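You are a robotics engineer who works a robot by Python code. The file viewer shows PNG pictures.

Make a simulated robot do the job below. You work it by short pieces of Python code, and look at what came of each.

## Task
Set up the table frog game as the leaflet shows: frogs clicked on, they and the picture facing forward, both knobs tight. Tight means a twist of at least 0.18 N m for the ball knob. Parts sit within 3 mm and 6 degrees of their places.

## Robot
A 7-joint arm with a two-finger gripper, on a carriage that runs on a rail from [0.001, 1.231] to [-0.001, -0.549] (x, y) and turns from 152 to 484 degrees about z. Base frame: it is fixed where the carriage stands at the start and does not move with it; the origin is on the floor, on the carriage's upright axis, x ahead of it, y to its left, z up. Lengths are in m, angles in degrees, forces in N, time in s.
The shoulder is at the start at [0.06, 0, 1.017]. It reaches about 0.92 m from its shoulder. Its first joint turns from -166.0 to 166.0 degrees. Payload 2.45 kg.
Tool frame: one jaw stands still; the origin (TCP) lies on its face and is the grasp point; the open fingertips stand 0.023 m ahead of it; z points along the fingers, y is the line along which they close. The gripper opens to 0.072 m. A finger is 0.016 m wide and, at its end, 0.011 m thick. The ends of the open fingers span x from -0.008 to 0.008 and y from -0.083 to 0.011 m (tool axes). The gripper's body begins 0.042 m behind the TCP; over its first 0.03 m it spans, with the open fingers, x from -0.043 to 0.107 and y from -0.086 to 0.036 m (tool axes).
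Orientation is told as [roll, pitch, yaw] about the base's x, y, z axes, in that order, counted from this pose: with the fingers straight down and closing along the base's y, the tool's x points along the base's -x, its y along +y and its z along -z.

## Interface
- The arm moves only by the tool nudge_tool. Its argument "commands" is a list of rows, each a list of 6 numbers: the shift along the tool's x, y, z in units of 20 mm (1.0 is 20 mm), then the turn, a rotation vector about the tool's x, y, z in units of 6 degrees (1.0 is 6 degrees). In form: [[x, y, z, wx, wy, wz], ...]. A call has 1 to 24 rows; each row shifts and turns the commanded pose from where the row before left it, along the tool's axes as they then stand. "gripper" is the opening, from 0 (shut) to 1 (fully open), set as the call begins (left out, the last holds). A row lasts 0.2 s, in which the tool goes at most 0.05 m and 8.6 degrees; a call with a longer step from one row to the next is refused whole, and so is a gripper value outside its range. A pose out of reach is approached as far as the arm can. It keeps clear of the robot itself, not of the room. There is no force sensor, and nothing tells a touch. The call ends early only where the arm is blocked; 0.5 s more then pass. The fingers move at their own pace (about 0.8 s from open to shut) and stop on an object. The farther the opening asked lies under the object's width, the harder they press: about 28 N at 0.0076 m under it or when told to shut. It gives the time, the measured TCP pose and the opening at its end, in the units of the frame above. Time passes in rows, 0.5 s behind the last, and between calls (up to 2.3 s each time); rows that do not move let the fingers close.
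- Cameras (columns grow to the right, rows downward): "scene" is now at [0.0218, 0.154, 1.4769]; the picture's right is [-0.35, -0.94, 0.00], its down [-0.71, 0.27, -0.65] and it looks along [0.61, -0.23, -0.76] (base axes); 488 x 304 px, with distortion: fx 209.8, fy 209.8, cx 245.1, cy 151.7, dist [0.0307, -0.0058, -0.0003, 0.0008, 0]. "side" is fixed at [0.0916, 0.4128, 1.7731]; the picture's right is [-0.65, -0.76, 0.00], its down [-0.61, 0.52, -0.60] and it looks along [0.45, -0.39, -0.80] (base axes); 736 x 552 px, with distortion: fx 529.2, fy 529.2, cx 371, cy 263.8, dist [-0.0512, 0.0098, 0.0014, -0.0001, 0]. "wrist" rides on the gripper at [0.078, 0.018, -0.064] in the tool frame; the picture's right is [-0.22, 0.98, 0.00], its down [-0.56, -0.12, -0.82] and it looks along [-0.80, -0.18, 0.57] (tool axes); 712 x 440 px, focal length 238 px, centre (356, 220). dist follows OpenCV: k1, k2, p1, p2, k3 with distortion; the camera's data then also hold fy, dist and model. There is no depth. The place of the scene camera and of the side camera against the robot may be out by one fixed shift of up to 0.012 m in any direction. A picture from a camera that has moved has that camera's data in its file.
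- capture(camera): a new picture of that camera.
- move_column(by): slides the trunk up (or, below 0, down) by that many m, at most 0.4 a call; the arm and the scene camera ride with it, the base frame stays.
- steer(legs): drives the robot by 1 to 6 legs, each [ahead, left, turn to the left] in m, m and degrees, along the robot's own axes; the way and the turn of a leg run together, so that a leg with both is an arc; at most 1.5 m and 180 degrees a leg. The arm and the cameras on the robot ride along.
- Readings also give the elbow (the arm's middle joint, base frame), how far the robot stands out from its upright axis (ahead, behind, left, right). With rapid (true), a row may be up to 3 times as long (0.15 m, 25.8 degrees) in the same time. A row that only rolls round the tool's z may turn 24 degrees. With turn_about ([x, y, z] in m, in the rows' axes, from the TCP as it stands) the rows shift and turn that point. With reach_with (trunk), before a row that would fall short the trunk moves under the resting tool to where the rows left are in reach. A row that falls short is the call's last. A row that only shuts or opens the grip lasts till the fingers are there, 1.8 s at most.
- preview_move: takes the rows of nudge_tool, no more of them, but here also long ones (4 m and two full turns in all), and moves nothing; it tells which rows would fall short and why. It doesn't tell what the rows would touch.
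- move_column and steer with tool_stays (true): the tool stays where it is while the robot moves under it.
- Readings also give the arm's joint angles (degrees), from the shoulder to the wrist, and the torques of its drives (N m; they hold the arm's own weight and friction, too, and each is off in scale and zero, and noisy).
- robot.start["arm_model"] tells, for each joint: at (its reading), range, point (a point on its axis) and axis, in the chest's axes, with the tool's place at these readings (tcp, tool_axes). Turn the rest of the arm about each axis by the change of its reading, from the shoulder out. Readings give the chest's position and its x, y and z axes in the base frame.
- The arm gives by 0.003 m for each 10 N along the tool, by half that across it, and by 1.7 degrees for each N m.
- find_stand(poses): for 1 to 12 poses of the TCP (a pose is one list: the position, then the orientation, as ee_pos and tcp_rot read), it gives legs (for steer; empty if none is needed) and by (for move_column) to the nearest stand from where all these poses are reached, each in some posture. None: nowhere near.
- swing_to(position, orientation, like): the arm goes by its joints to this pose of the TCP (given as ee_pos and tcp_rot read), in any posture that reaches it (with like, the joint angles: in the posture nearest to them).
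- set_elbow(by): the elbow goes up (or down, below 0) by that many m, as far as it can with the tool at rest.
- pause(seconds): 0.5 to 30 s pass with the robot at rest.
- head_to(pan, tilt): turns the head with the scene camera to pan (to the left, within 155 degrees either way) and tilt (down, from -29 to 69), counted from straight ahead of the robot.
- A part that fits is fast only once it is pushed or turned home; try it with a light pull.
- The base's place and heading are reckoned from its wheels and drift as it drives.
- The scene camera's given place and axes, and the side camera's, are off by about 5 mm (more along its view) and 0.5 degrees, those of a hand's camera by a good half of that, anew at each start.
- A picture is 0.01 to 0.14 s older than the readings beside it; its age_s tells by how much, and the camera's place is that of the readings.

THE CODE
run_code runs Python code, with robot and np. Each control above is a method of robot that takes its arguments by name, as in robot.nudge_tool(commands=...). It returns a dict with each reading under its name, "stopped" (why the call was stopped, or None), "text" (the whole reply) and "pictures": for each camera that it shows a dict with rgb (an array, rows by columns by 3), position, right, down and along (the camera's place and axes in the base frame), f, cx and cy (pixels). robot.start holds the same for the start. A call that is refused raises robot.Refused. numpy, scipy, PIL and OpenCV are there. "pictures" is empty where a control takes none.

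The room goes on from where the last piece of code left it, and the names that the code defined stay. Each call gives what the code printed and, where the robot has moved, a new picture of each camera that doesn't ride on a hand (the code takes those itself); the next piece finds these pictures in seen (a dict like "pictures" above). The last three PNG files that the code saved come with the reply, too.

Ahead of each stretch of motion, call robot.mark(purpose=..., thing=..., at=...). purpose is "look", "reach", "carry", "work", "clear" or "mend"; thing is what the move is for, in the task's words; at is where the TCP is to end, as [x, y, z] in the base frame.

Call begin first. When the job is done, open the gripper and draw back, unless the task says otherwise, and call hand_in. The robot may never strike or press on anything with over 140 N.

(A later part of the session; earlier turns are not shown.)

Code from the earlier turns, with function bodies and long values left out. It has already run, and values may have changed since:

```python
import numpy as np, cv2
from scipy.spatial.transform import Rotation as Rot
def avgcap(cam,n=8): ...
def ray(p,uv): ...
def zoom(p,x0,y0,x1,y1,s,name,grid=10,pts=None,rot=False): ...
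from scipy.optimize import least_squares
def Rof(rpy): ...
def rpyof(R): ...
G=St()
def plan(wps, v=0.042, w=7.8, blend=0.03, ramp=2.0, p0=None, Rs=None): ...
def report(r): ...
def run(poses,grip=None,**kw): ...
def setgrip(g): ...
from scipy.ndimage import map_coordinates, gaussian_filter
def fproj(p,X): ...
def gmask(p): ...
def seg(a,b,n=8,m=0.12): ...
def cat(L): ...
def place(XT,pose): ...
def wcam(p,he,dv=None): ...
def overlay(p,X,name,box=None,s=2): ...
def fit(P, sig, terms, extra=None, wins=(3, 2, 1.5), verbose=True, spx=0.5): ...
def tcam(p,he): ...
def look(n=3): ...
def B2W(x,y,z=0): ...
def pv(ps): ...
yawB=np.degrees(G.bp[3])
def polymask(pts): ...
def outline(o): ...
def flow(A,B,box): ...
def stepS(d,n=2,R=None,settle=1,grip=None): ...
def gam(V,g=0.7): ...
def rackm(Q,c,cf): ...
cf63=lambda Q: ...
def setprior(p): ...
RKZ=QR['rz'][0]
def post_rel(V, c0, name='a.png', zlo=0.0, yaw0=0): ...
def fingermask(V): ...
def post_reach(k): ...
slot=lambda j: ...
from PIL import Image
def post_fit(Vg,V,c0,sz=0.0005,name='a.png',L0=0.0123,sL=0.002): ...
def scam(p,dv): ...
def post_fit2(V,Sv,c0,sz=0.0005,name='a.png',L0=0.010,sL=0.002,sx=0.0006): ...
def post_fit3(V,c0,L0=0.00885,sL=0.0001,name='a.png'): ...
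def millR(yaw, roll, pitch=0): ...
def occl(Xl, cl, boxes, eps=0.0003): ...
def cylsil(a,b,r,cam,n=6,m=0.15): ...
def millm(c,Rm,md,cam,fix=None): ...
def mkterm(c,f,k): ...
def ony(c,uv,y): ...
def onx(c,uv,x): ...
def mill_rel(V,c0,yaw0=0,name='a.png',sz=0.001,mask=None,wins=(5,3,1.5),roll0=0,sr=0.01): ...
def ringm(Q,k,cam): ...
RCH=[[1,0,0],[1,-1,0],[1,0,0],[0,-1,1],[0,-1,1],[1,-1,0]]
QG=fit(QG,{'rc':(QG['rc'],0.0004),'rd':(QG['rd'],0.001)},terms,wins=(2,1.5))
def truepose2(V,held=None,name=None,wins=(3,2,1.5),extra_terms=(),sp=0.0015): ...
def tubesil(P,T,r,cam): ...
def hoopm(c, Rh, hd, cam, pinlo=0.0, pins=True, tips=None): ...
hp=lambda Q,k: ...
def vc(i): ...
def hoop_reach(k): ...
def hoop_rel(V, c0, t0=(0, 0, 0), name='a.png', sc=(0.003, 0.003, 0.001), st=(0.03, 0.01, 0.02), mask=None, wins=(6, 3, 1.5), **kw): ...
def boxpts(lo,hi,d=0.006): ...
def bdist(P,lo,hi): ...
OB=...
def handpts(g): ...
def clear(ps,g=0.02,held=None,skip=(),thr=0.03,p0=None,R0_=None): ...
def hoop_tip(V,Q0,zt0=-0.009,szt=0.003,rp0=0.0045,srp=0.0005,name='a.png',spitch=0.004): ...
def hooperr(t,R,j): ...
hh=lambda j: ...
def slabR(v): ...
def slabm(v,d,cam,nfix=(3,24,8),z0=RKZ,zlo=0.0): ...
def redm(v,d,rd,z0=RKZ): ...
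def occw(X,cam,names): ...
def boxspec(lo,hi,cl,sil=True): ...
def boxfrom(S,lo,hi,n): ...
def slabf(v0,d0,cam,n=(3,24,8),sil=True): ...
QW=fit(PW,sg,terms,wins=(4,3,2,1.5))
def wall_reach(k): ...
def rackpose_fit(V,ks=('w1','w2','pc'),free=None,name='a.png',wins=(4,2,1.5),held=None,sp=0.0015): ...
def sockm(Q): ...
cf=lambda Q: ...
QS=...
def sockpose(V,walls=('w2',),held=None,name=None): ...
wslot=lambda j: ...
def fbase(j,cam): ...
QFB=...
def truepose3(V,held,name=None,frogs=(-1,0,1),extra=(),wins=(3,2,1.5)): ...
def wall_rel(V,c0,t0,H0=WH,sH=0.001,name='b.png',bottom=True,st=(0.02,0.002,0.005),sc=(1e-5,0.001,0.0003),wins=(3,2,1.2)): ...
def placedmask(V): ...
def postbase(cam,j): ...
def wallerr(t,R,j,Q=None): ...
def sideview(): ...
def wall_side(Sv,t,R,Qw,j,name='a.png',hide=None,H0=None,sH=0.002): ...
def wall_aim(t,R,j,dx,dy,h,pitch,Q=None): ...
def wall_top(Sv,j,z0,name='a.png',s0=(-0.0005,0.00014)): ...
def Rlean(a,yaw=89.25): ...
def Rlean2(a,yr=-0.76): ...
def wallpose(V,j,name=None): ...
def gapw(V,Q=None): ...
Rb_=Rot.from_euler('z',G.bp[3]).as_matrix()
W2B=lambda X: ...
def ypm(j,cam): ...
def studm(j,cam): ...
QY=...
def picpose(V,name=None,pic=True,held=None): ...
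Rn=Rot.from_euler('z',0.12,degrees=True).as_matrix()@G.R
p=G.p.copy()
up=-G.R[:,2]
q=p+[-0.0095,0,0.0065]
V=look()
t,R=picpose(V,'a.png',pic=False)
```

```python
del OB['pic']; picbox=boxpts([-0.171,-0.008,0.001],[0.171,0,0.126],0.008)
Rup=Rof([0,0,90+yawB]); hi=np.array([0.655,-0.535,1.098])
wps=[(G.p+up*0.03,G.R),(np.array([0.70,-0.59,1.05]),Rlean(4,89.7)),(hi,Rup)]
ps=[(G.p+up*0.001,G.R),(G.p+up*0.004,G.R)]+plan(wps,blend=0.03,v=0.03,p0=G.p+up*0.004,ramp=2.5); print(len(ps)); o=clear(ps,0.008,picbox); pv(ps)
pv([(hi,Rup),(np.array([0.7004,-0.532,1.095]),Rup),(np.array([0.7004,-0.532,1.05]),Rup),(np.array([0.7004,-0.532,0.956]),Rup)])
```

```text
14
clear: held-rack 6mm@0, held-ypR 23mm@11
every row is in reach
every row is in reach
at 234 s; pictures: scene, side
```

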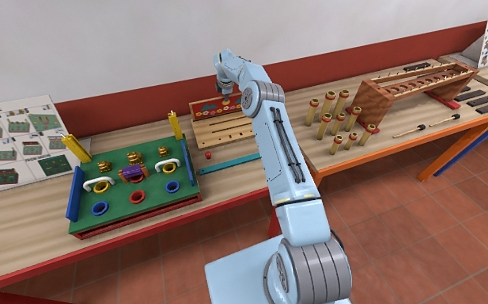

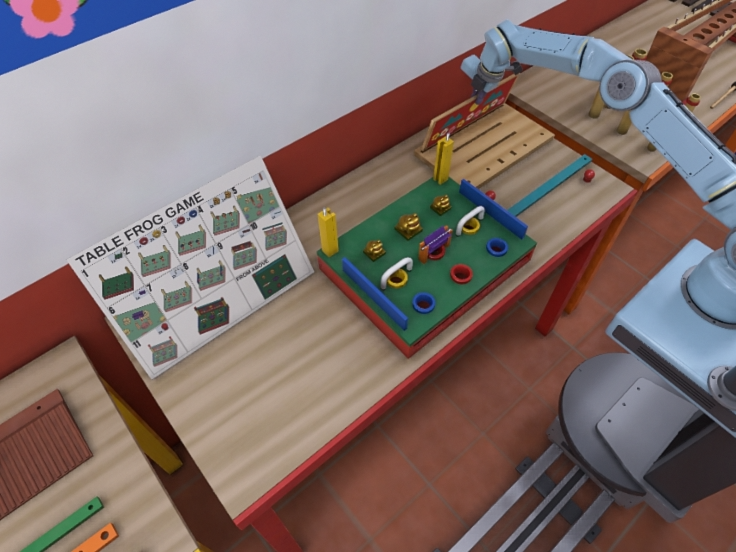

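```python
r=run(ps,0.0); V=look(); Va=V
Image.fromarray(gam(V)).resize((1424,880),Image.LANCZOS).save('b.png')
ims=[zoom(gam(G.views[i]),280,0,390,170,5,'a.png') for i in(120,len(G.views)-1)]; Image.fromarray(np.hstack(ims)).save('a.png')
```

```text
t 237.0 cmd [ 0.655 -0.535  1.098] [ 0.   0.  89.9] ee [0.6551, -0.5357, 1.098] [-0.3, -0.2, 89.7] d(mm) [ 0.1 -0.7  0. ] grip 0.0082 stop None
   q [13.1, 38.2, 26.8, 67.9, -43.9, 92.2, -105.1] tau [-0.5, -24.52, 2.24, -8.87, -0.07, -0.09, 0.06] chest z 1.0159
view 121 tool by cam [ 0.6545 -0.534   1.0979] [-0.49 -0.11 89.84] d(mm) [-0.5  1.  -0.1]
at 237 s; pictures: scene, side, b.png, a.png
```

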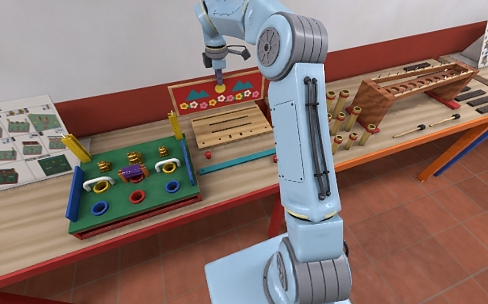

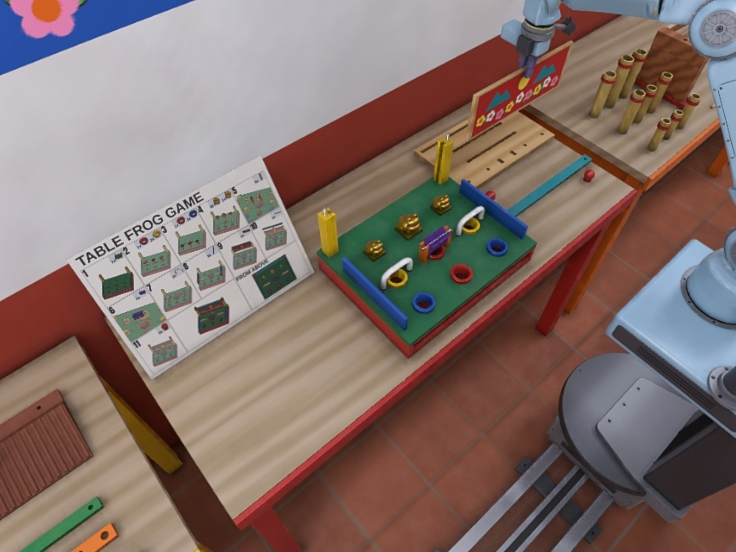

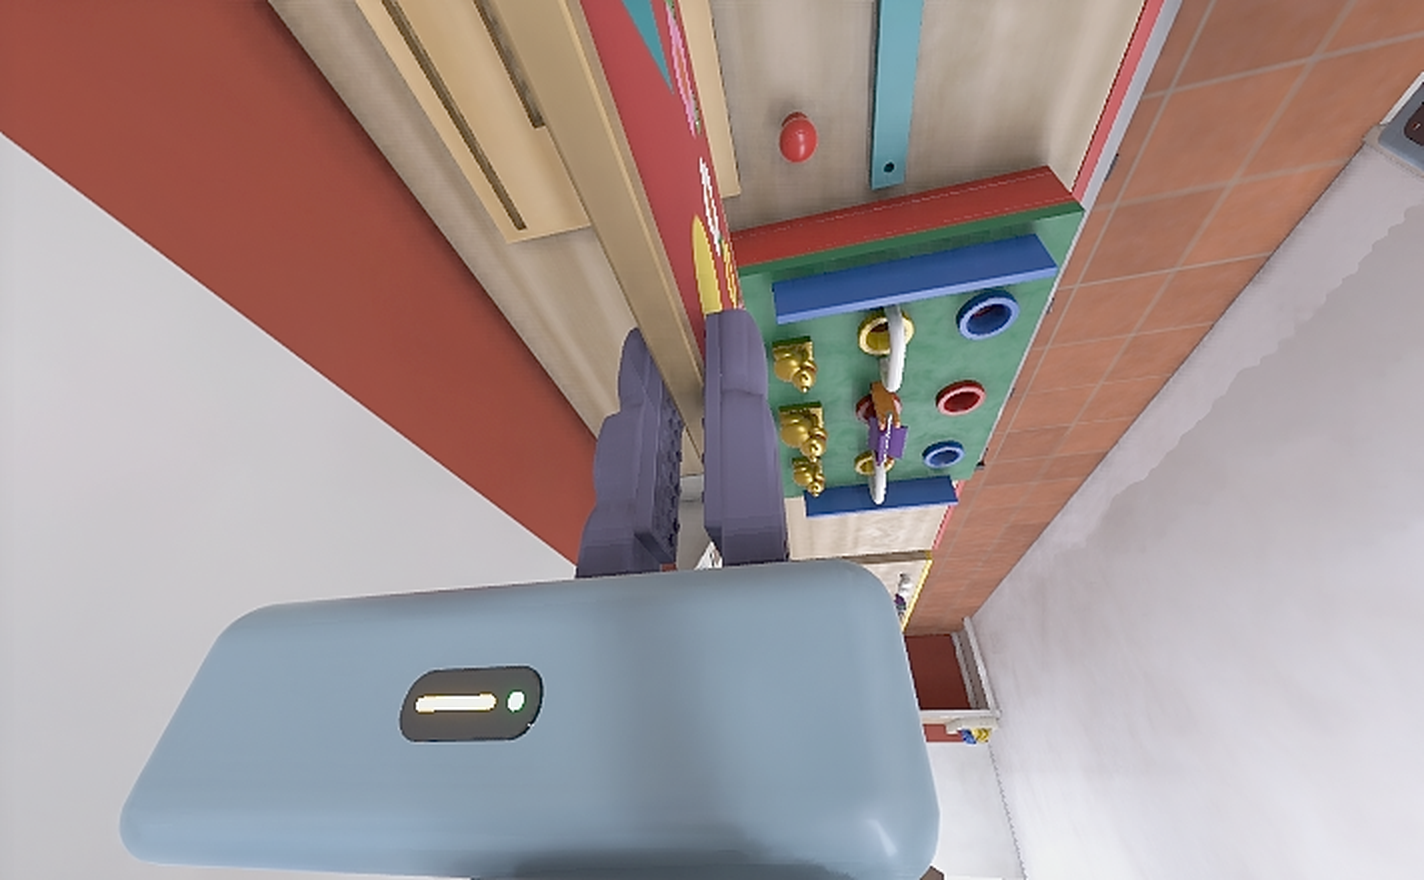

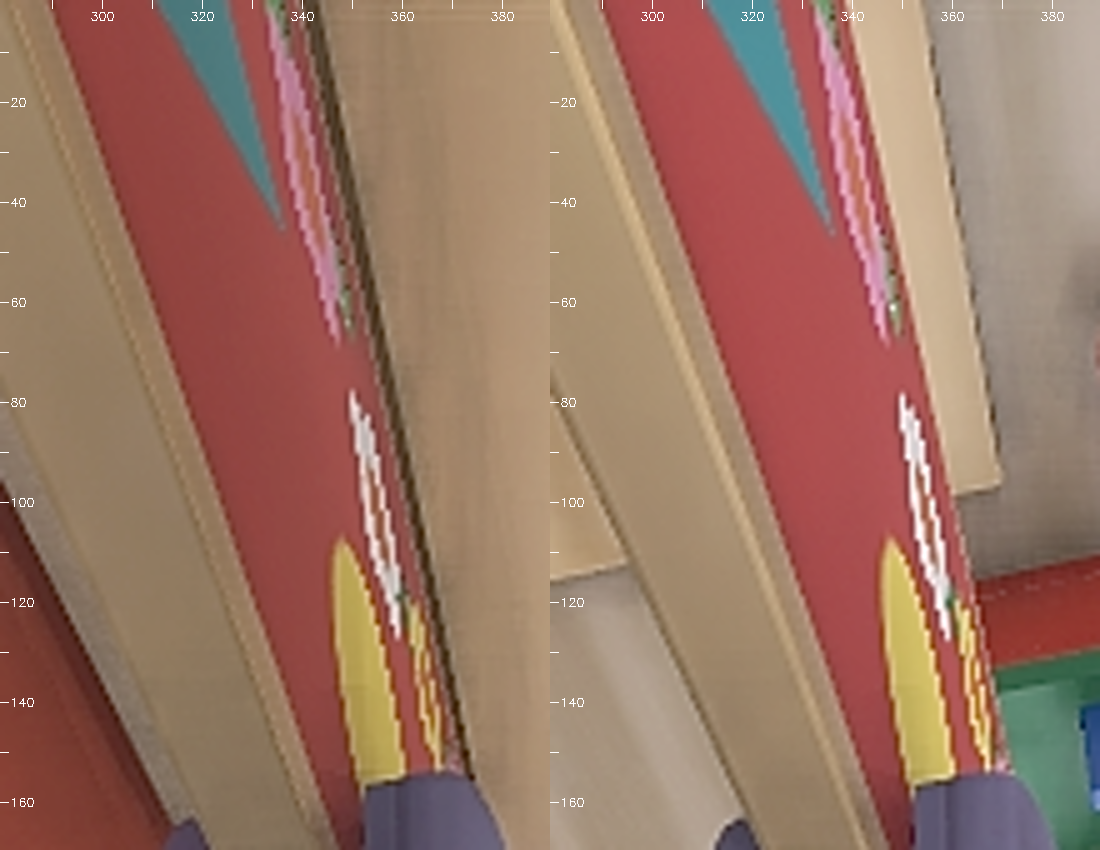

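```python
r=robot.steer(legs=[[0,0.364,0]]); print(r['robot x, y, heading'],r['stopped'])
G.p=G.p+[0,0.364,0]; report(r); V=look()
picmask=polymask([[232,0],[340,0],[372,158],[356,245],[330,195]])
Image.fromarray(gam(V)).resize((1424,880),Image.LANCZOS).save('b.png')
print(flow(Va,V,(300,0,362,150)))
```

```text
[-0.002, -0.1785, -0.4] None
t 239.2 cmd [ 0.655 -0.171  1.098] [ 0.   0.  89.9] ee [0.6548, -0.1684, 1.0979] [0.0, 0.3, 89.5] d(mm) [-0.2  2.6 -0.1] grip 0.0082 stop None
   q [12.8, 38.3, 26.6, 67.7, -44.4, 92.6, -105.1] tau [0.41, -24.58, 1.64, -8.69, -0.18, -0.17, 0.1] chest z 1.0166
view 122 tool by cam [ 0.6536 -0.1673  1.098 ] [-0.27  0.32 89.54] d(mm) [-1.4  3.7  0. ]
[0.31 1.54]
at 239 s; pictures: scene, side, b.png
```

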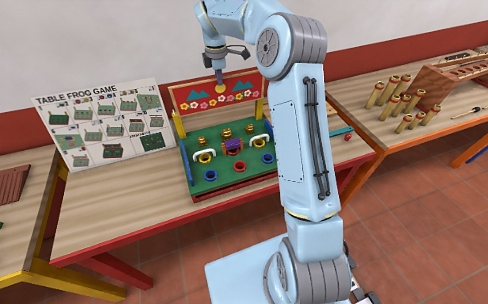

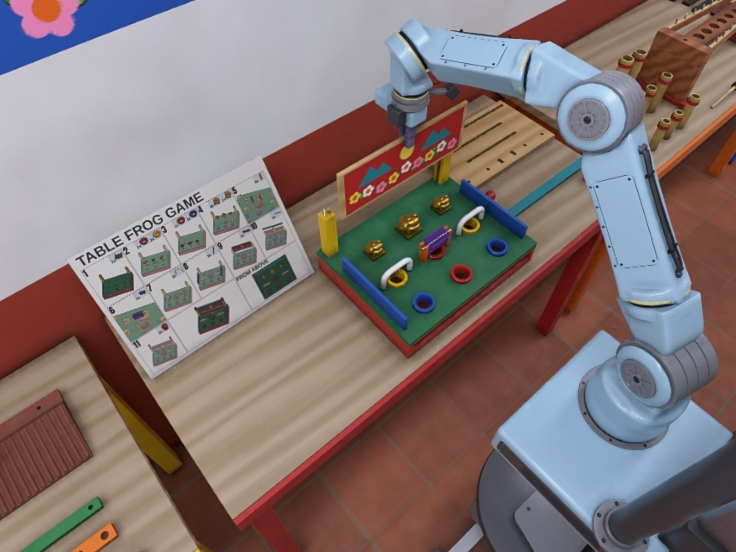

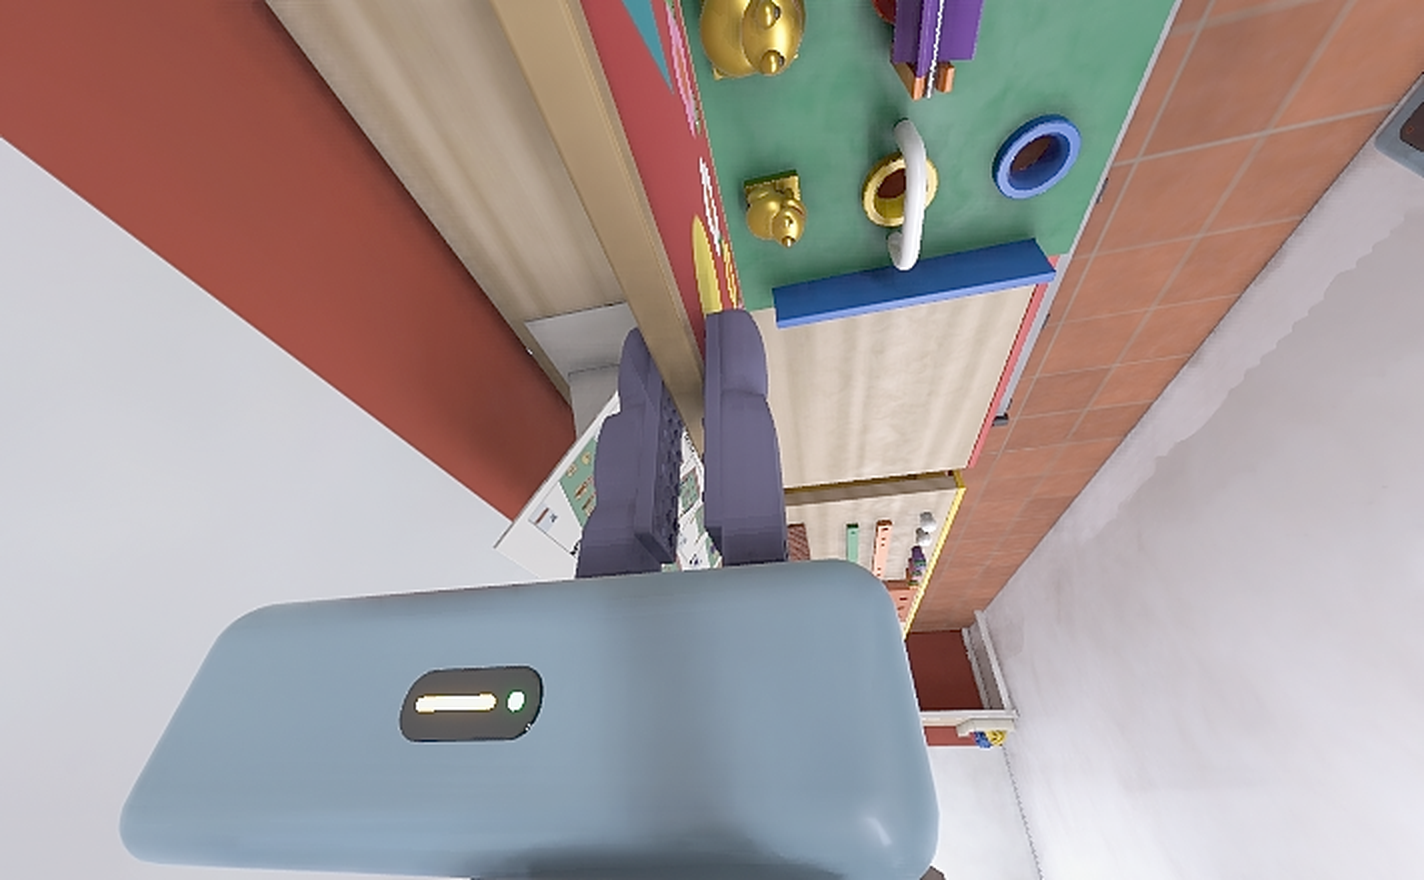

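```python
def onplane(c,uv,o,n): d=ray(c,uv); return c['position']+d*((o-c['position'])@n)/(d@n)
Rp_=slabR(QW['pc']); op=np.r_[QW['pc'][:2],RKZ]; fo=op+Rp_@[-0.004,0,0]
P2L=lambda X:(X-op)@Rp_
for i,uvs in((109,[(480,186),(510,294),(480,101),(640,29),(500,0)]),(118,[(335,110),(339,184),(329,50),(270,0),(311,0)]),(72,[(453,299.5),(558,292)])):
    c=G.views[i].get('true') or vc(i)(QW); print(i,[(P2L(onplane(c,uv,fo,Rp_[:,0]))[1:]*1e3).round(1).tolist() for uv in uvs])
```

```text
109 [[13.7, 62.1], [-5.0, 93.5], [37.9, 50.8], [63.9, 82.9], [60.1, 50.3]]
118 [[-17.2, 66.8], [11.9, 90.9], [-38.8, 53.3], [-66.0, 86.8], [-57.8, 57.2]]
72 [[39.2, 53.4], [127.9, 53.1]]
at 239 s; pictures: none, as the robot has not moved
```

```python
def paint(Q,side=(1,-1),red=True):
    ys,zs,rs=Q['sun']; y1,zb,y2,zp=Q['mt']; a=np.radians(np.arange(0,360,12)); x=-0.004
    L=[(np.c_[0*a+x,ys+rs*np.cos(a),zs+rs*np.sin(a)],np.c_[0*a,-np.sin(a),np.cos(a)])]
    for k in side: L+=[seg([x,ys+k*y1,zb],[x,ys+k*y2,zp],14,0.06),seg([x,ys+k*y1,zb],[x,ys+k*(y1+0.04),zb],14,0.06)]
    return cat(L)
PP={'sun':[0,0.0795,0.021],'mt':[0.039,0.053,0.066,0.0865]}; terms=[]; sg={'sun':(PP['sun'],.002),'mt':(PP['mt'],.002)}
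for i in(72,108,109,110,117,118):
    v=G.views[i]; base=v.get('true') or vc(i)(QW); v2=dict(v); v2['cmd']=base['tool']; PP['v%d'%i]=np.zeros(6); sg['v%d'%i]=(0,[.0003]*3+[.0012]*3)
    cf=(lambda v2,i:lambda Q:wcam(v2,G.he,Q['v%d'%i]))(v2,i)
    terms.append((cf,lambda Q,c:(lambda XT:(XT[0]@Rp_.T+op,XT[1]@Rp_.T))(paint(Q)),dict(mask=gmask(v),chan=[0,1,0],name=str(i))))
    if i!=72: terms.append((cf,(lambda XT:lambda Q,c:XT)(sockm(QS)),dict(mask=gmask(v),name='s')))
    terms.append((cf,(lambda XT:lambda Q,c:XT)(rackm(QW,0,0)),dict(mask=gmask(v),name='r')))
QPt=fit(PP,sg,terms,wins=(5,3,2,1.5))
RP=np.array([[0,-1.,0],[-1,0,0],[0,0,-1]])   # panel local -> tool (yaw +90)
def pic_rel(V,c0,t0=(0,0,0),name='a.png',sz=0.002,wins=(3,2,1.2),sx=0.002,H=0.0099):
    # c: panel top-edge centre (mid thickness) in the tool frame
    cam=tcam(V,G.he); top=0.1143
    def tf(Q,XT): Rr=Rot.from_rotvec(Q['t']).as_matrix()@RP; return (XT[0]-[0,0,top])@Rr.T+Q['c'],XT[1]@Rr.T
    PT=paint(QPt,side=(-1,)); m=fingermask(V)
    E=cat([seg([0.004,-0.062,top],[0.004,-0.01,top],20,0.02),seg([-0.004,-0.04,-H],[-0.004,0.05,-H],20,0.02)]); RD=seg([-0.004,-0.062,0.1091],[-0.004,-0.005,0.1091],20,0.02)
    terms=[(lambda Q:cam,lambda Q,c:tf(Q,PT),dict(mask=m,chan=[0,1,0],name='paint')),(lambda Q:cam,lambda Q,c:tf(Q,E),dict(mask=m,name='edges',w=0.5)),(lambda Q:cam,lambda Q,c:tf(Q,RD),dict(mask=m,chan=[0,1,0],name='red',w=0.5))]
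    Q=fit({'c':c0,'t':t0},{'c':(c0,[sx,0.0005,sz]),'t':(t0,[0.02,0.01,0.005])},terms,wins=wins,spx=0.3)
    if name: overlay(cam,np.vstack([tm[1](Q,0)[0] for tm in terms]),name,(235,0,395,200),6)
    return Q
t,R=G.picgrasp; print('at grasp',(R.T@(op+[0.0006-0.1243*np.sin(np.radians(9)),0,0.1243*np.cos(np.radians(9))-0.0094]-t)*1e3).round(2))
Qa=pic_rel(G.views[120],[-0.0001,-0.004,0.0005],name=None); Qb=pic_rel(G.views[121],Qa['c'],name=None); Qp=pic_rel(V,Qa['c'])
c=wcam(V,G.he); m0=gmask(V)|picmask
def wallsm(c,js=(1,)):
    L=[]
    for j in js:
        S=boxspec([-.1,-.004,0],[.1,.004,0.041],W2B(c['position'])-[G.b[9],j*G.b[8],0]); L.append(place(place(boxfrom(S,[-.1,-.004,0],[.1,.004,0.041],(20,2,6)),np.r_[G.b[9],j*G.b[8],0,0]),G.bp))
    return cat(L)
def farpose(V,held,name=None,wins=(4,2,1.5),js=(1,),rings=(0,4,5)):
    c=wcam(V,G.he); m0=gmask(V)|held
    ex=[(wallsm(c,js),dict(mask=m0,name='wall',w=0.5))]+[(ringm(QG,k,c),dict(mask=m0|placedmask(V),chan=RCH[k],name='r%d'%k,w=0.8)) for k in rings]
    return truepose3(V,held,name,extra=ex,wins=wins)
t,R=farpose(V,picmask,'b.png')
```

```text
72 n27 0.05 | r n38 0.09 | 108 n70 0.19 | s n65 0.13 | r n18 0.13 | 109 n77 0.17 | s n51 0.09 | r n13 0.02 | 110 n76 0.12 | s n60 0.11 | r n18 0.03 | 117 n47 0.14 | s n46 0.07 | r n28 0.06 | 118 n46 0.21 | s n46 0.08 | r n26 0.07
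   sun [ 0.08 76.3  19.3 ] +- [0.09 0.1  0.03]
   mt [38.07 52.25 65.72 86.77] +- [0.08 0.12 1.25 1.56]
   v72 [ 0.1  -0.04 -0.14 -0.21  0.5   0.09] +- [0.07 0.17 0.12 0.68 0.98 0.57]
   v108 [-0.22 -0.33 -0.29  0.64  0.26 -1.39] +- [0.06 0.08 0.11 0.72 0.74 0.52]
   v109 [ 0.41 -0.12  0.77  1.73 -2.67 -2.46] +- [0.05 0.07 0.09 0.77 0.65 0.58]
   v110 [-0.46 -0.28 -0.31  0.49 -0.52 -0.62] +- [0.05 0.06 0.08 0.64 0.63 0.53]
   v117 [-0.15  0.17 -0.   -0.28 -0.59  0.3 ] +- [0.13 0.14 0.15 0.76 0.82 0.65]
   v118 [-0.25  0.11  0.05 -0.15 -1.15 -0.16] +- [0.1  0.13 0.14 0.71 0.78 0.64]
at grasp [ 0.01 -5.42  0.83]
paint n33 0.07 | edges n29 0.33 | red n18 0.12
   c [-0.06 -4.05  2.07] +- [0.34 0.12 0.38]
   t [-1.84 -6.71  2.27] +- [1.24 6.5  1.91]
paint n32 0.13 | edges n37 0.25 | red n18 0.07
   c [ 0.27 -3.54  0.55] +- [0.36 0.13 0.37]
   t [5.88 6.7  2.16] +- [1.32 6.41 1.99]
paint n32 0.08 | edges n34 0.22 | red n18 0.13
   c [ 0.07 -3.68  0.81] +- [0.34 0.12 0.37]
   t [3.9  6.79 3.05] +- [1.25 6.53 1.87]
holes n3 0.05 | outl n1 0.13 | frog0 n0 0.00 | frog1 n12 0.11 | wall n55 0.19 | r0 n17 0.15 | r4 n26 0.16 | r5 n0 0.00
   v [ 0.5   0.14 -0.55  0.57  0.49 -2.68] +- [0.69 0.64 0.76 2.13 1.92 1.48]
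true tool [ 0.6544 -0.1691  1.0974] [-0.08  0.22 89.45] err vs cmd mm [-0.61  1.85 -0.57]
at 239 s; pictures: a.png, b.png
```

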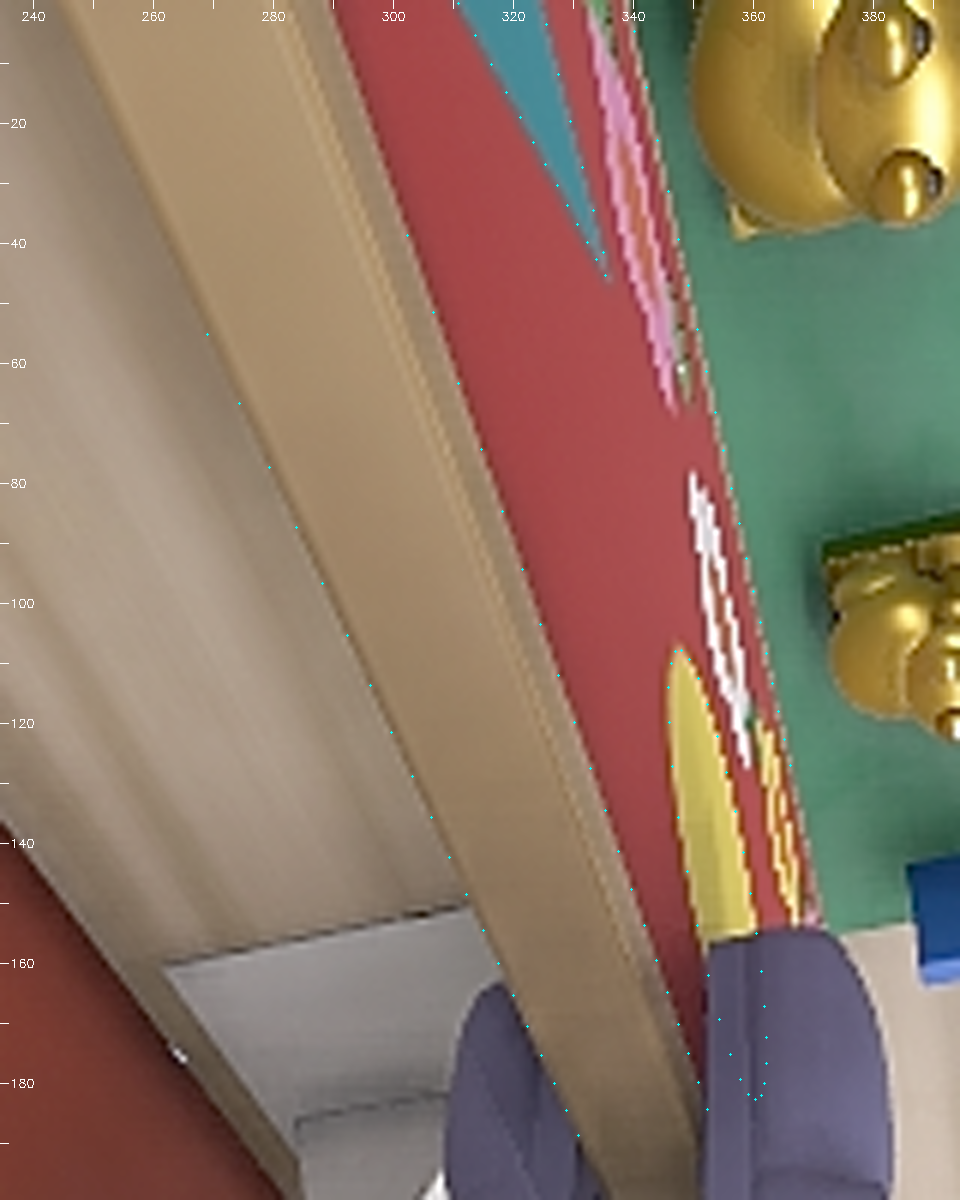

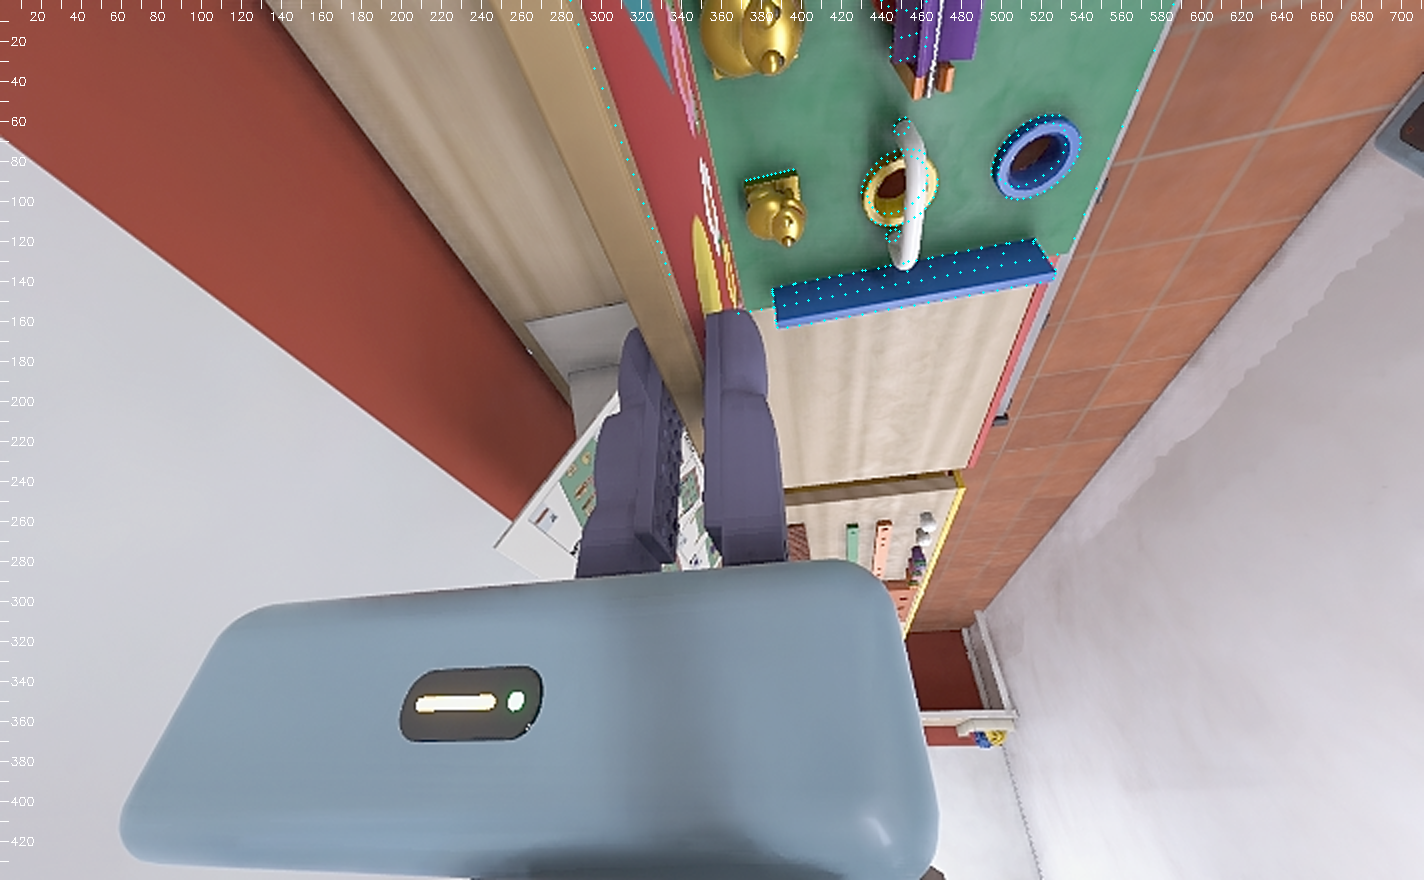

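```python
def cam6(p,dv):
    q=dict(p); Rr=Rot.from_rotvec(dv[3:]).as_matrix(); piv=B2W(0.1,0,0.06)
    q['position']=piv+Rr@(np.array(p['position'])-piv)+dv[:3]
    for k in('right','down','along'): q[k]=Rr@np.array(p[k])
    return q
def smooth(p): p['_sm']=gaussian_filter(p['rgb'].astype(np.float32),(0.5,0.5,0)); return p
Sv=smooth(sideview()); Sc=smooth(avgcap('scene',24))
def ypfar(j,cam):
    cl=W2B(cam['position']); x0,hx,yi,yg,yo,H,gw=QY['yp']; lo=[x0-hx,min(j*yi,j*yo),0]; hi_=[x0+hx,max(j*yi,j*yo),H]
    S=[s for s in boxspec(lo,hi_,cl) if s[0]==2 or s[4]==0]; return place(boxfrom(S,lo,hi_,(4,4,16)),G.bp)
def boardfar(cam):
    return cat([ypfar(1,cam),ypfar(-1,cam),wallsm(cam,(1,-1))]+[ringm(QG,k,cam) for k in(3,4,5)])
def picworld(Q,V):
    t,R=wcam(V,G.he,Q['v'])['tool']; Rr=R@Rot.from_rotvec(Q['t']).as_matrix()@RP; return t+R@Q['c']-Rr@[0,0,0.1143],Rr
Q0={'v':np.zeros(6),'c':Qp['c'],'t':np.array([0.004,0,0.003])}
o,Rr=picworld(Q0,V)
for nm,c in(('a.png',Sv),('b.png',Sc)):
    S=boxspec([-.004,-.1706,-.01],[.004,.1706,.1143],Rr.T@(c['position']-o)); X=boxfrom(S,[-.004,-.1706,-.01],[.004,.1706,.1143],(2,30,14))[0]
    overlay(c,np.vstack([X@Rr.T+o,boardfar(c)[0]]),nm,'auto')
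```

```text
at 239 s; pictures: a.png, b.png
```

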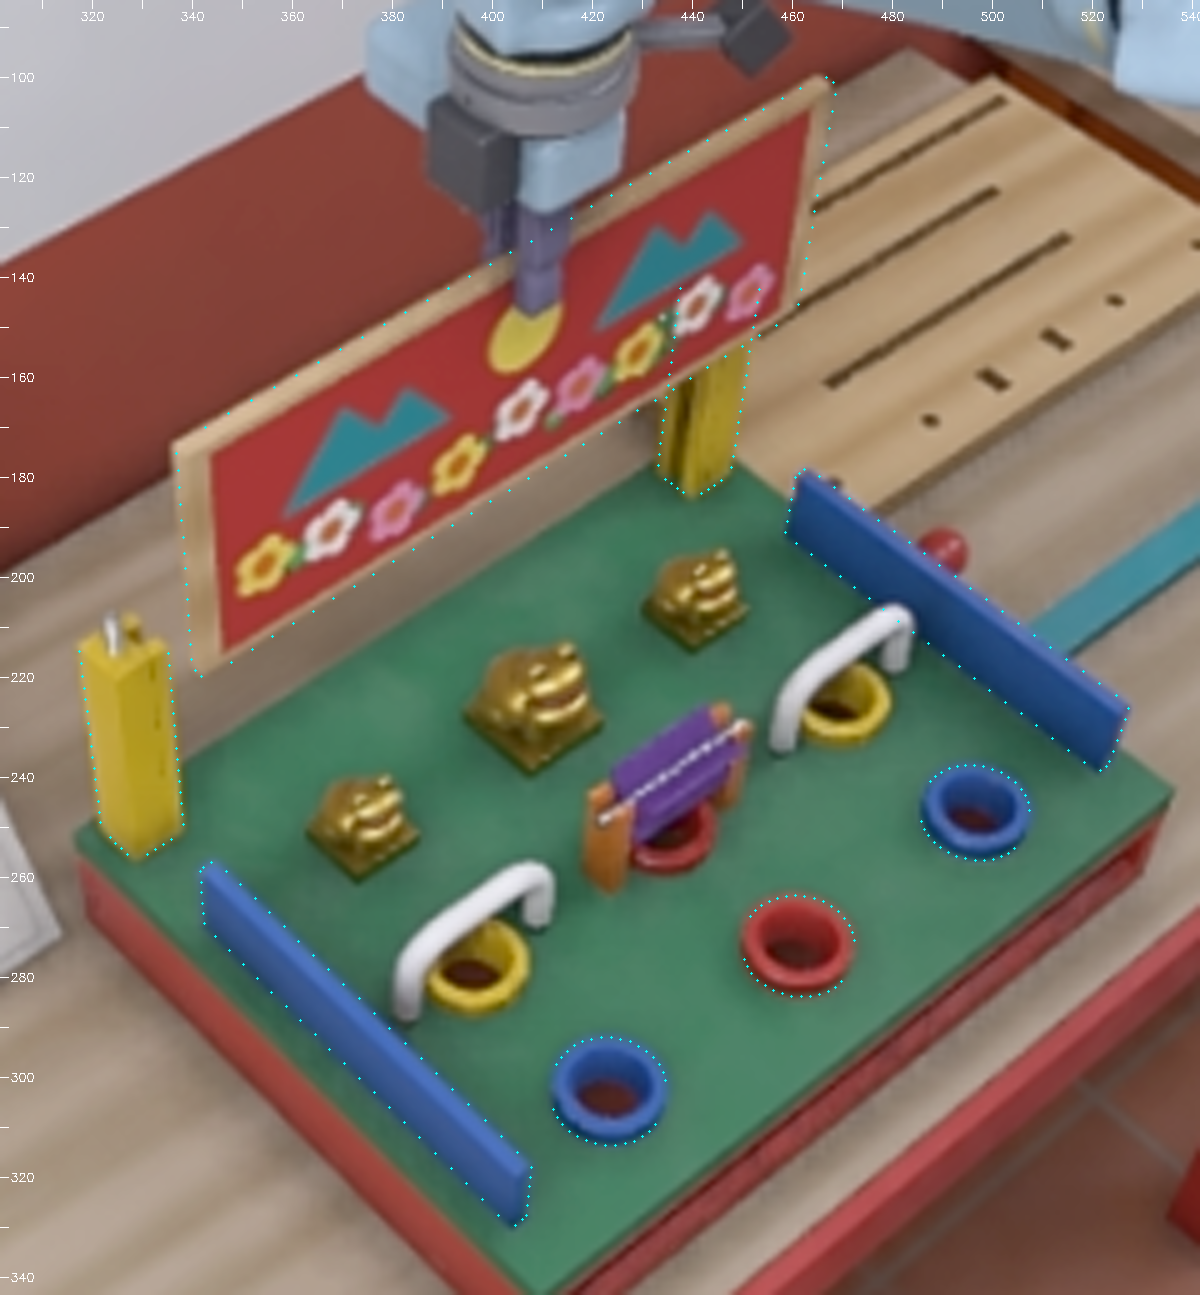

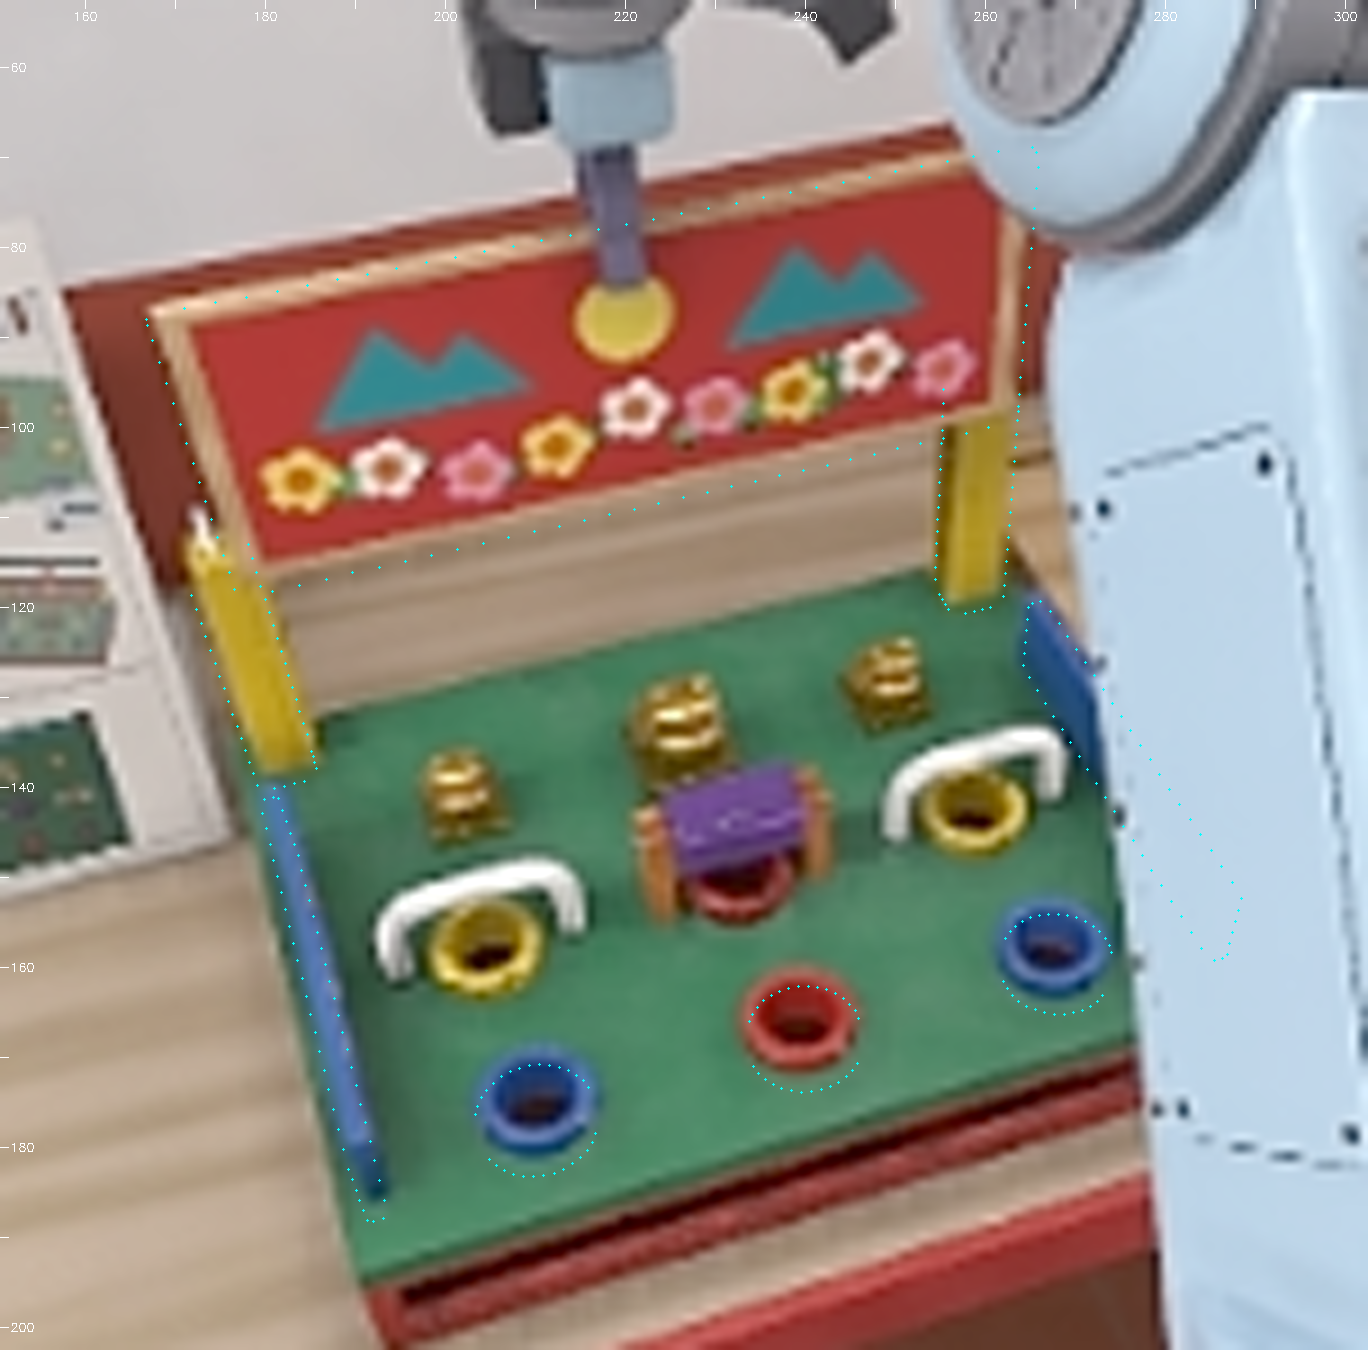

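```python
def redrect(Q):
    hy,z1,z0=Q['red']; x=-0.004
    return cat([seg([x,-hy,z0],[x,-hy,z1],16,0.06),seg([x,hy,z0],[x,hy,z1],16,0.06),seg([x,-hy,z1],[x,-0.025,z1],12,0.05),seg([x,0.025,z1],[x,hy,z1],12,0.05),seg([x,-hy,z0],[x,hy,z0],24,0.03)])
def armmask(Sc):
    im=Sc['rgb'].astype(int); m=((im[...,2]>150)&(im[...,1]>140)&(im[...,2]-im[...,0]>12)).astype(np.uint8); m=cv2.morphologyEx(m,cv2.MORPH_OPEN,np.ones((3,3))); return cv2.dilate(m,np.ones((7,7)))>0
G.sc6=np.zeros(6); G.sd6=np.zeros(6); G.red=np.array([0.1607,0.1091,-0.005])
def picjoint(V,Sv,Sc,c0,t0,names=('a.png','b.png'),wins=(3,2,1.5,1.2),scal=True):
    cam=tcam(V,G.he); top=0.1143; P={'v':np.zeros(6),'c':np.array(c0),'t':np.array(t0),'sd':G.sd6,'sc':G.sc6,'red':G.red}
    def tf(Q,XT): Rr=Rot.from_rotvec(Q['t']).as_matrix()@RP; return (XT[0]-[0,0,top])@Rr.T+Q['c'],XT[1]@Rr.T
    def tw(Q,XT): o,Rr=picworld(Q,V); return XT[0]@Rr.T+o,XT[1]@Rr.T
    PT=paint(QPt,side=(-1,)); m=fingermask(V)
    E=cat([seg([0.004,-0.062,top],[0.004,-0.01,top],20,0.02),seg([-0.004,-0.04,-0.0099],[-0.004,0.05,-0.0099],20,0.02)]); RD=seg([-0.004,-0.062,0.1091],[-0.004,-0.005,0.1091],20,0.02)
    terms=[(lambda Q:cam,lambda Q,c:tf(Q,PT),dict(mask=m,chan=[0,1,0],name='paint',w=1.2)),(lambda Q:cam,lambda Q,c:tf(Q,E),dict(mask=m,name='edges',w=0.6)),(lambda Q:cam,lambda Q,c:tf(Q,RD),dict(mask=m,chan=[0,1,0],name='red',w=0.6))]
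    c=wcam(V,G.he); m0=gmask(V)|picmask; cf=lambda Q:wcam(V,G.he,Q['v']); K=lambda XT:(lambda Q,c:XT)
    terms+=[(cf,K(wallsm(c,(1,))),dict(mask=m0,name='wall',w=0.5))]+[(cf,K(ringm(QG,k,c)),dict(mask=m0|placedmask(V),chan=RCH[k],name='r%d'%k,w=0.7)) for k in(0,4)]+[(cf,K(fbase(1,c)(QFB)),dict(mask=m0,chan=[0,0.3,1],name='frog'))]
    terms.append((cf,K(outline(G.o)),dict(chan=[-1,1,0],mask=m0|placedmask(V),name='outl',w=0.5)))
    o,Rr=picworld(P,V); views=[]
    for key,S in(('sd',Sv),('sc',Sc)):
        cs=(lambda key,S:lambda Q:cam6(S,Q[key]))(key,S); cc=cs(P); am_=armmask(S) if key=='sc' else None; n0=len(terms)
        terms.append((cs,lambda Q,c:tw(Q,redrect(Q)),dict(chan=[0,1,0],mask=am_,name=key+'red',w=1.5)))
        YP=cat([ypfar(1,cc),ypfar(-1,cc)]); f=occl((YP[0]-o)@Rr,(cc['position']-o)@Rr,[([-.008,-.178,-.018],[.008,.178,.12])])
        terms.append((cs,K((YP[0][f],YP[1][f])),dict(chan=[0.3,0.3,-1],mask=am_,name=key+'yp',w=1.5)))
        terms.append((cs,K(wallsm(cc,(1,-1))),dict(mask=am_,name=key+'wall',chan=[0,-1,1],w=0.8)))
        for k in(3,4,5): terms.append((cs,K(ringm(QG,k,cc)),dict(mask=am_,chan=RCH[k],name='',w=0.8)))
        views.append((cs,terms[n0:]))
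    sg={'v':(0,[.0015]*3+[.0025]*3),'c':(c0,[0.0004,0.0003,0.001]),'t':(t0,[0.01,0.005,0.004]),'sd':(0,[.001]*3+[.0015]*3),'sc':(0,[.008]*3+[.008]*3),'red':(G.red,[.0005,.0005,.002])}
    Q=fit(P,sg,terms,wins=wins,spx=0.35); G.sc6=Q['sc']; G.sd6=Q['sd']; G.red=Q['red']
    if names:
        for nm,(cs,tt) in zip(names,views): overlay(cs(Q),np.vstack([t_[1](Q,0)[0] for t_ in tt]),nm,'auto')
    t,R=cf(Q)['tool']; print('true tool',t.round(4),rpyof(R).round(2),'err vs cmd mm',((t-G.p)*1e3).round(2))
    o,Rr=picworld(Q,V); e=np.array([W2B(o+Rr@[0,k*0.1706,-0.01])-[0.155,k*0.1706,0.1253] for k in(1,-1)])
    print('left/right lower corner vs groove mouth mm',(e*1e3).round(2).tolist(),'tilt deg',Rot.from_matrix(Rb_.T@Rr).as_euler('xyz',degrees=True).round(2))
    return Q,t,R,e
BF=boardfar(Sc); Qc=fit({'sc':np.array([-0.004,0,-0.004,0,0,0])},{'sc':(0,[.008]*3+[.008]*3)},[(lambda Q:cam6(Sc,Q['sc']),lambda Q,c:cat([ringm(QG,k,Sc) for k in(3,4,5)]+[wallsm(Sc,(1,))]),dict(mask=armmask(Sc)))],wins=(3,2,1.5))
overlay(cam6(Sc,Qc['sc']),BF[0],'c.png','auto')
```

```text
n90 0.37
   sc [ 0.27  2.65 -5.54  0.92 -2.31 -0.14] +- [2.04 0.53 2.95 6.47 7.78 3.95]
at 239 s; pictures: c.png
```

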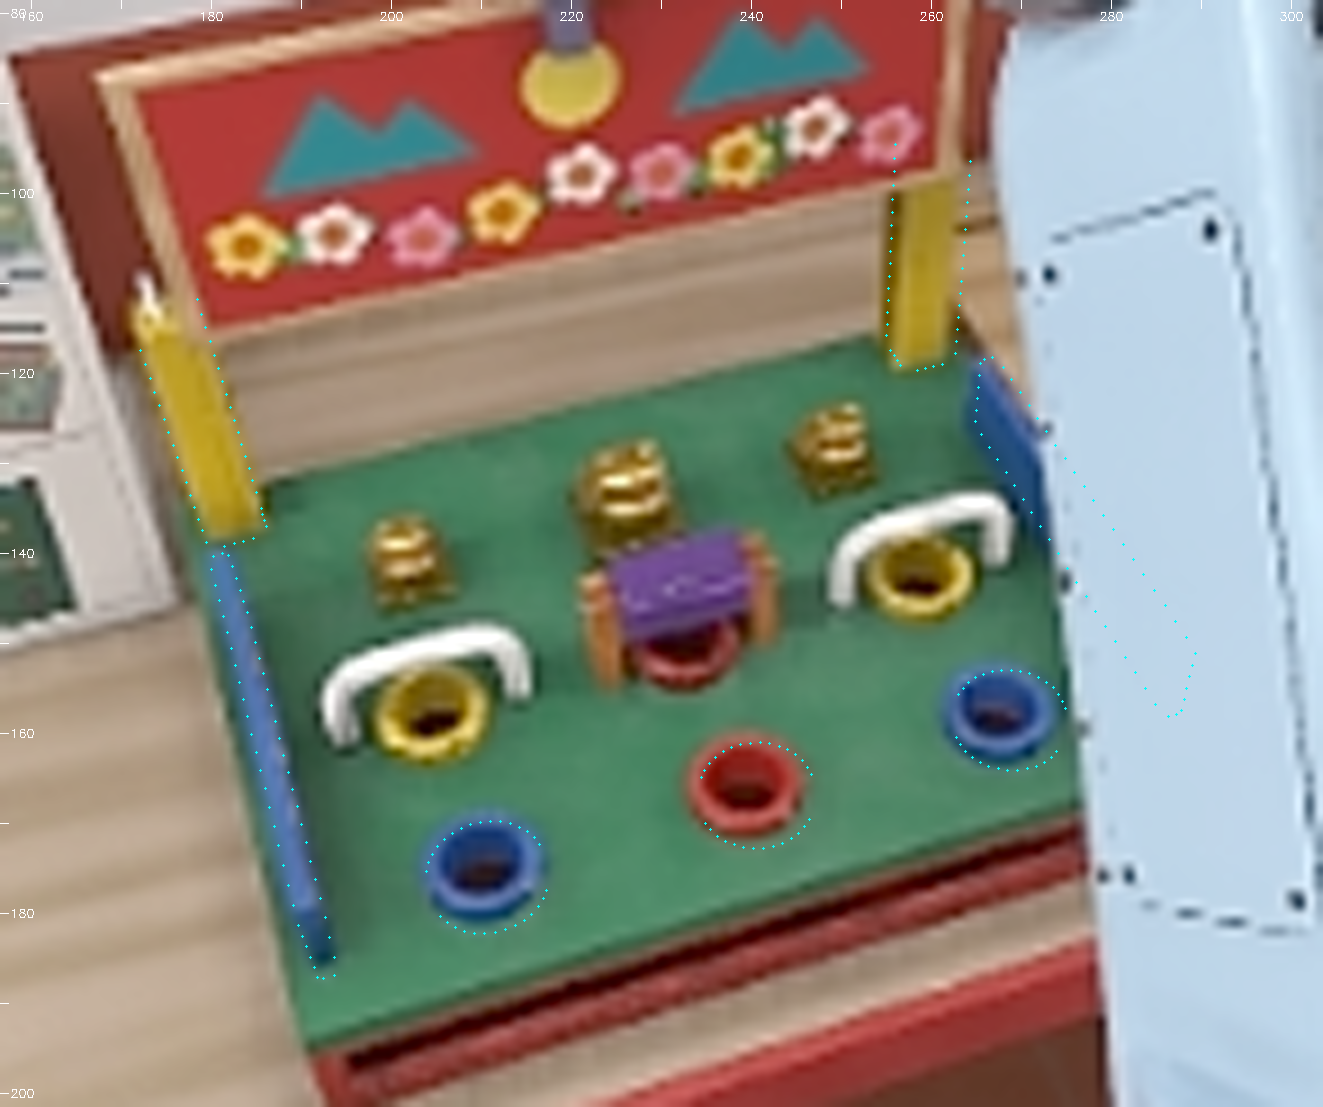

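```python
pts=np.array([G.placed[k]+[0,0,0.005] for k in(4,5,3,0,2)]+[B2W(0.155,0.18,0.146)]); uvs=np.array([[210.2,174.8],[239.4,165.6],[267.6,157.8],[204.6,157.9],[258.9,142.8],[172.9,109.1]])
so=least_squares(lambda d:np.r_[(fproj(cam6(Sc,d),pts)-uvs).ravel()/0.3,d/0.01],np.zeros(6)); print(so.x.round(4),so.fun[:12].round(1)); G.sc6=so.x
Qj,t,R,e=picjoint(V,Sv,Sc,[0,-0.0037,0.0008],[0.004,0,0.002],wins=(2,1.5,1.2))
```

```text
[-0.0095  0.0031  0.0011 -0.0006 -0.0027  0.0038] [-0.3 -0.3  1.   1.  -0.8 -0.4  0.5 -0.2  0.1  0.1 -0.5 -0.1]
paint n32 0.10 | edges n36 0.29 | red n18 0.16 | wall n56 0.19 | r0 n17 0.18 | r4 n26 0.16 | frog n12 0.10 | outl n1 0.12 | sdred n80 0.06 | sdyp n63 0.32 | sdwall n111 0.21 |  n30 0.26 |  n30 0.25 |  n30 0.25 | scred n74 0.08 | scyp n61 0.32 | scwall n72 0.22 |  n27 0.05 |  n30 0.12 |  n30 0.08
   v [ 1.27  0.22 -1.12  1.32  2.8  -1.23] +- [0.37 0.36 0.49 1.53 1.27 0.9 ]
   c [ 0.29 -3.65  0.74] +- [0.17 0.09 0.27]
   t [3.82 1.25 1.58] +- [1.02 1.72 1.08]
   sd [-0.48 -0.14 -0.44  1.36 -0.44 -0.55] +- [0.28 0.27 0.46 0.92 1.05 0.59]
   sc [-11.13   2.63   2.52   4.03  -7.88   7.18] +- [0.47 0.16 0.51 1.53 2.97 1.25]
   red [160.1  108.83  -2.72] +- [0.2  0.42 0.49]
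true tool [ 0.6552 -0.1691  1.0969] [ 0.05  0.17 89.53] err vs cmd mm [ 0.16  1.94 -1.14]
left/right lower corner vs groove mouth mm [[-43.89, 0.37, 15.59], [-46.68, 0.39, 17.05]] tilt deg [-0.25 -0.16 -0.47]
at 239 s; pictures: a.png, b.png
```

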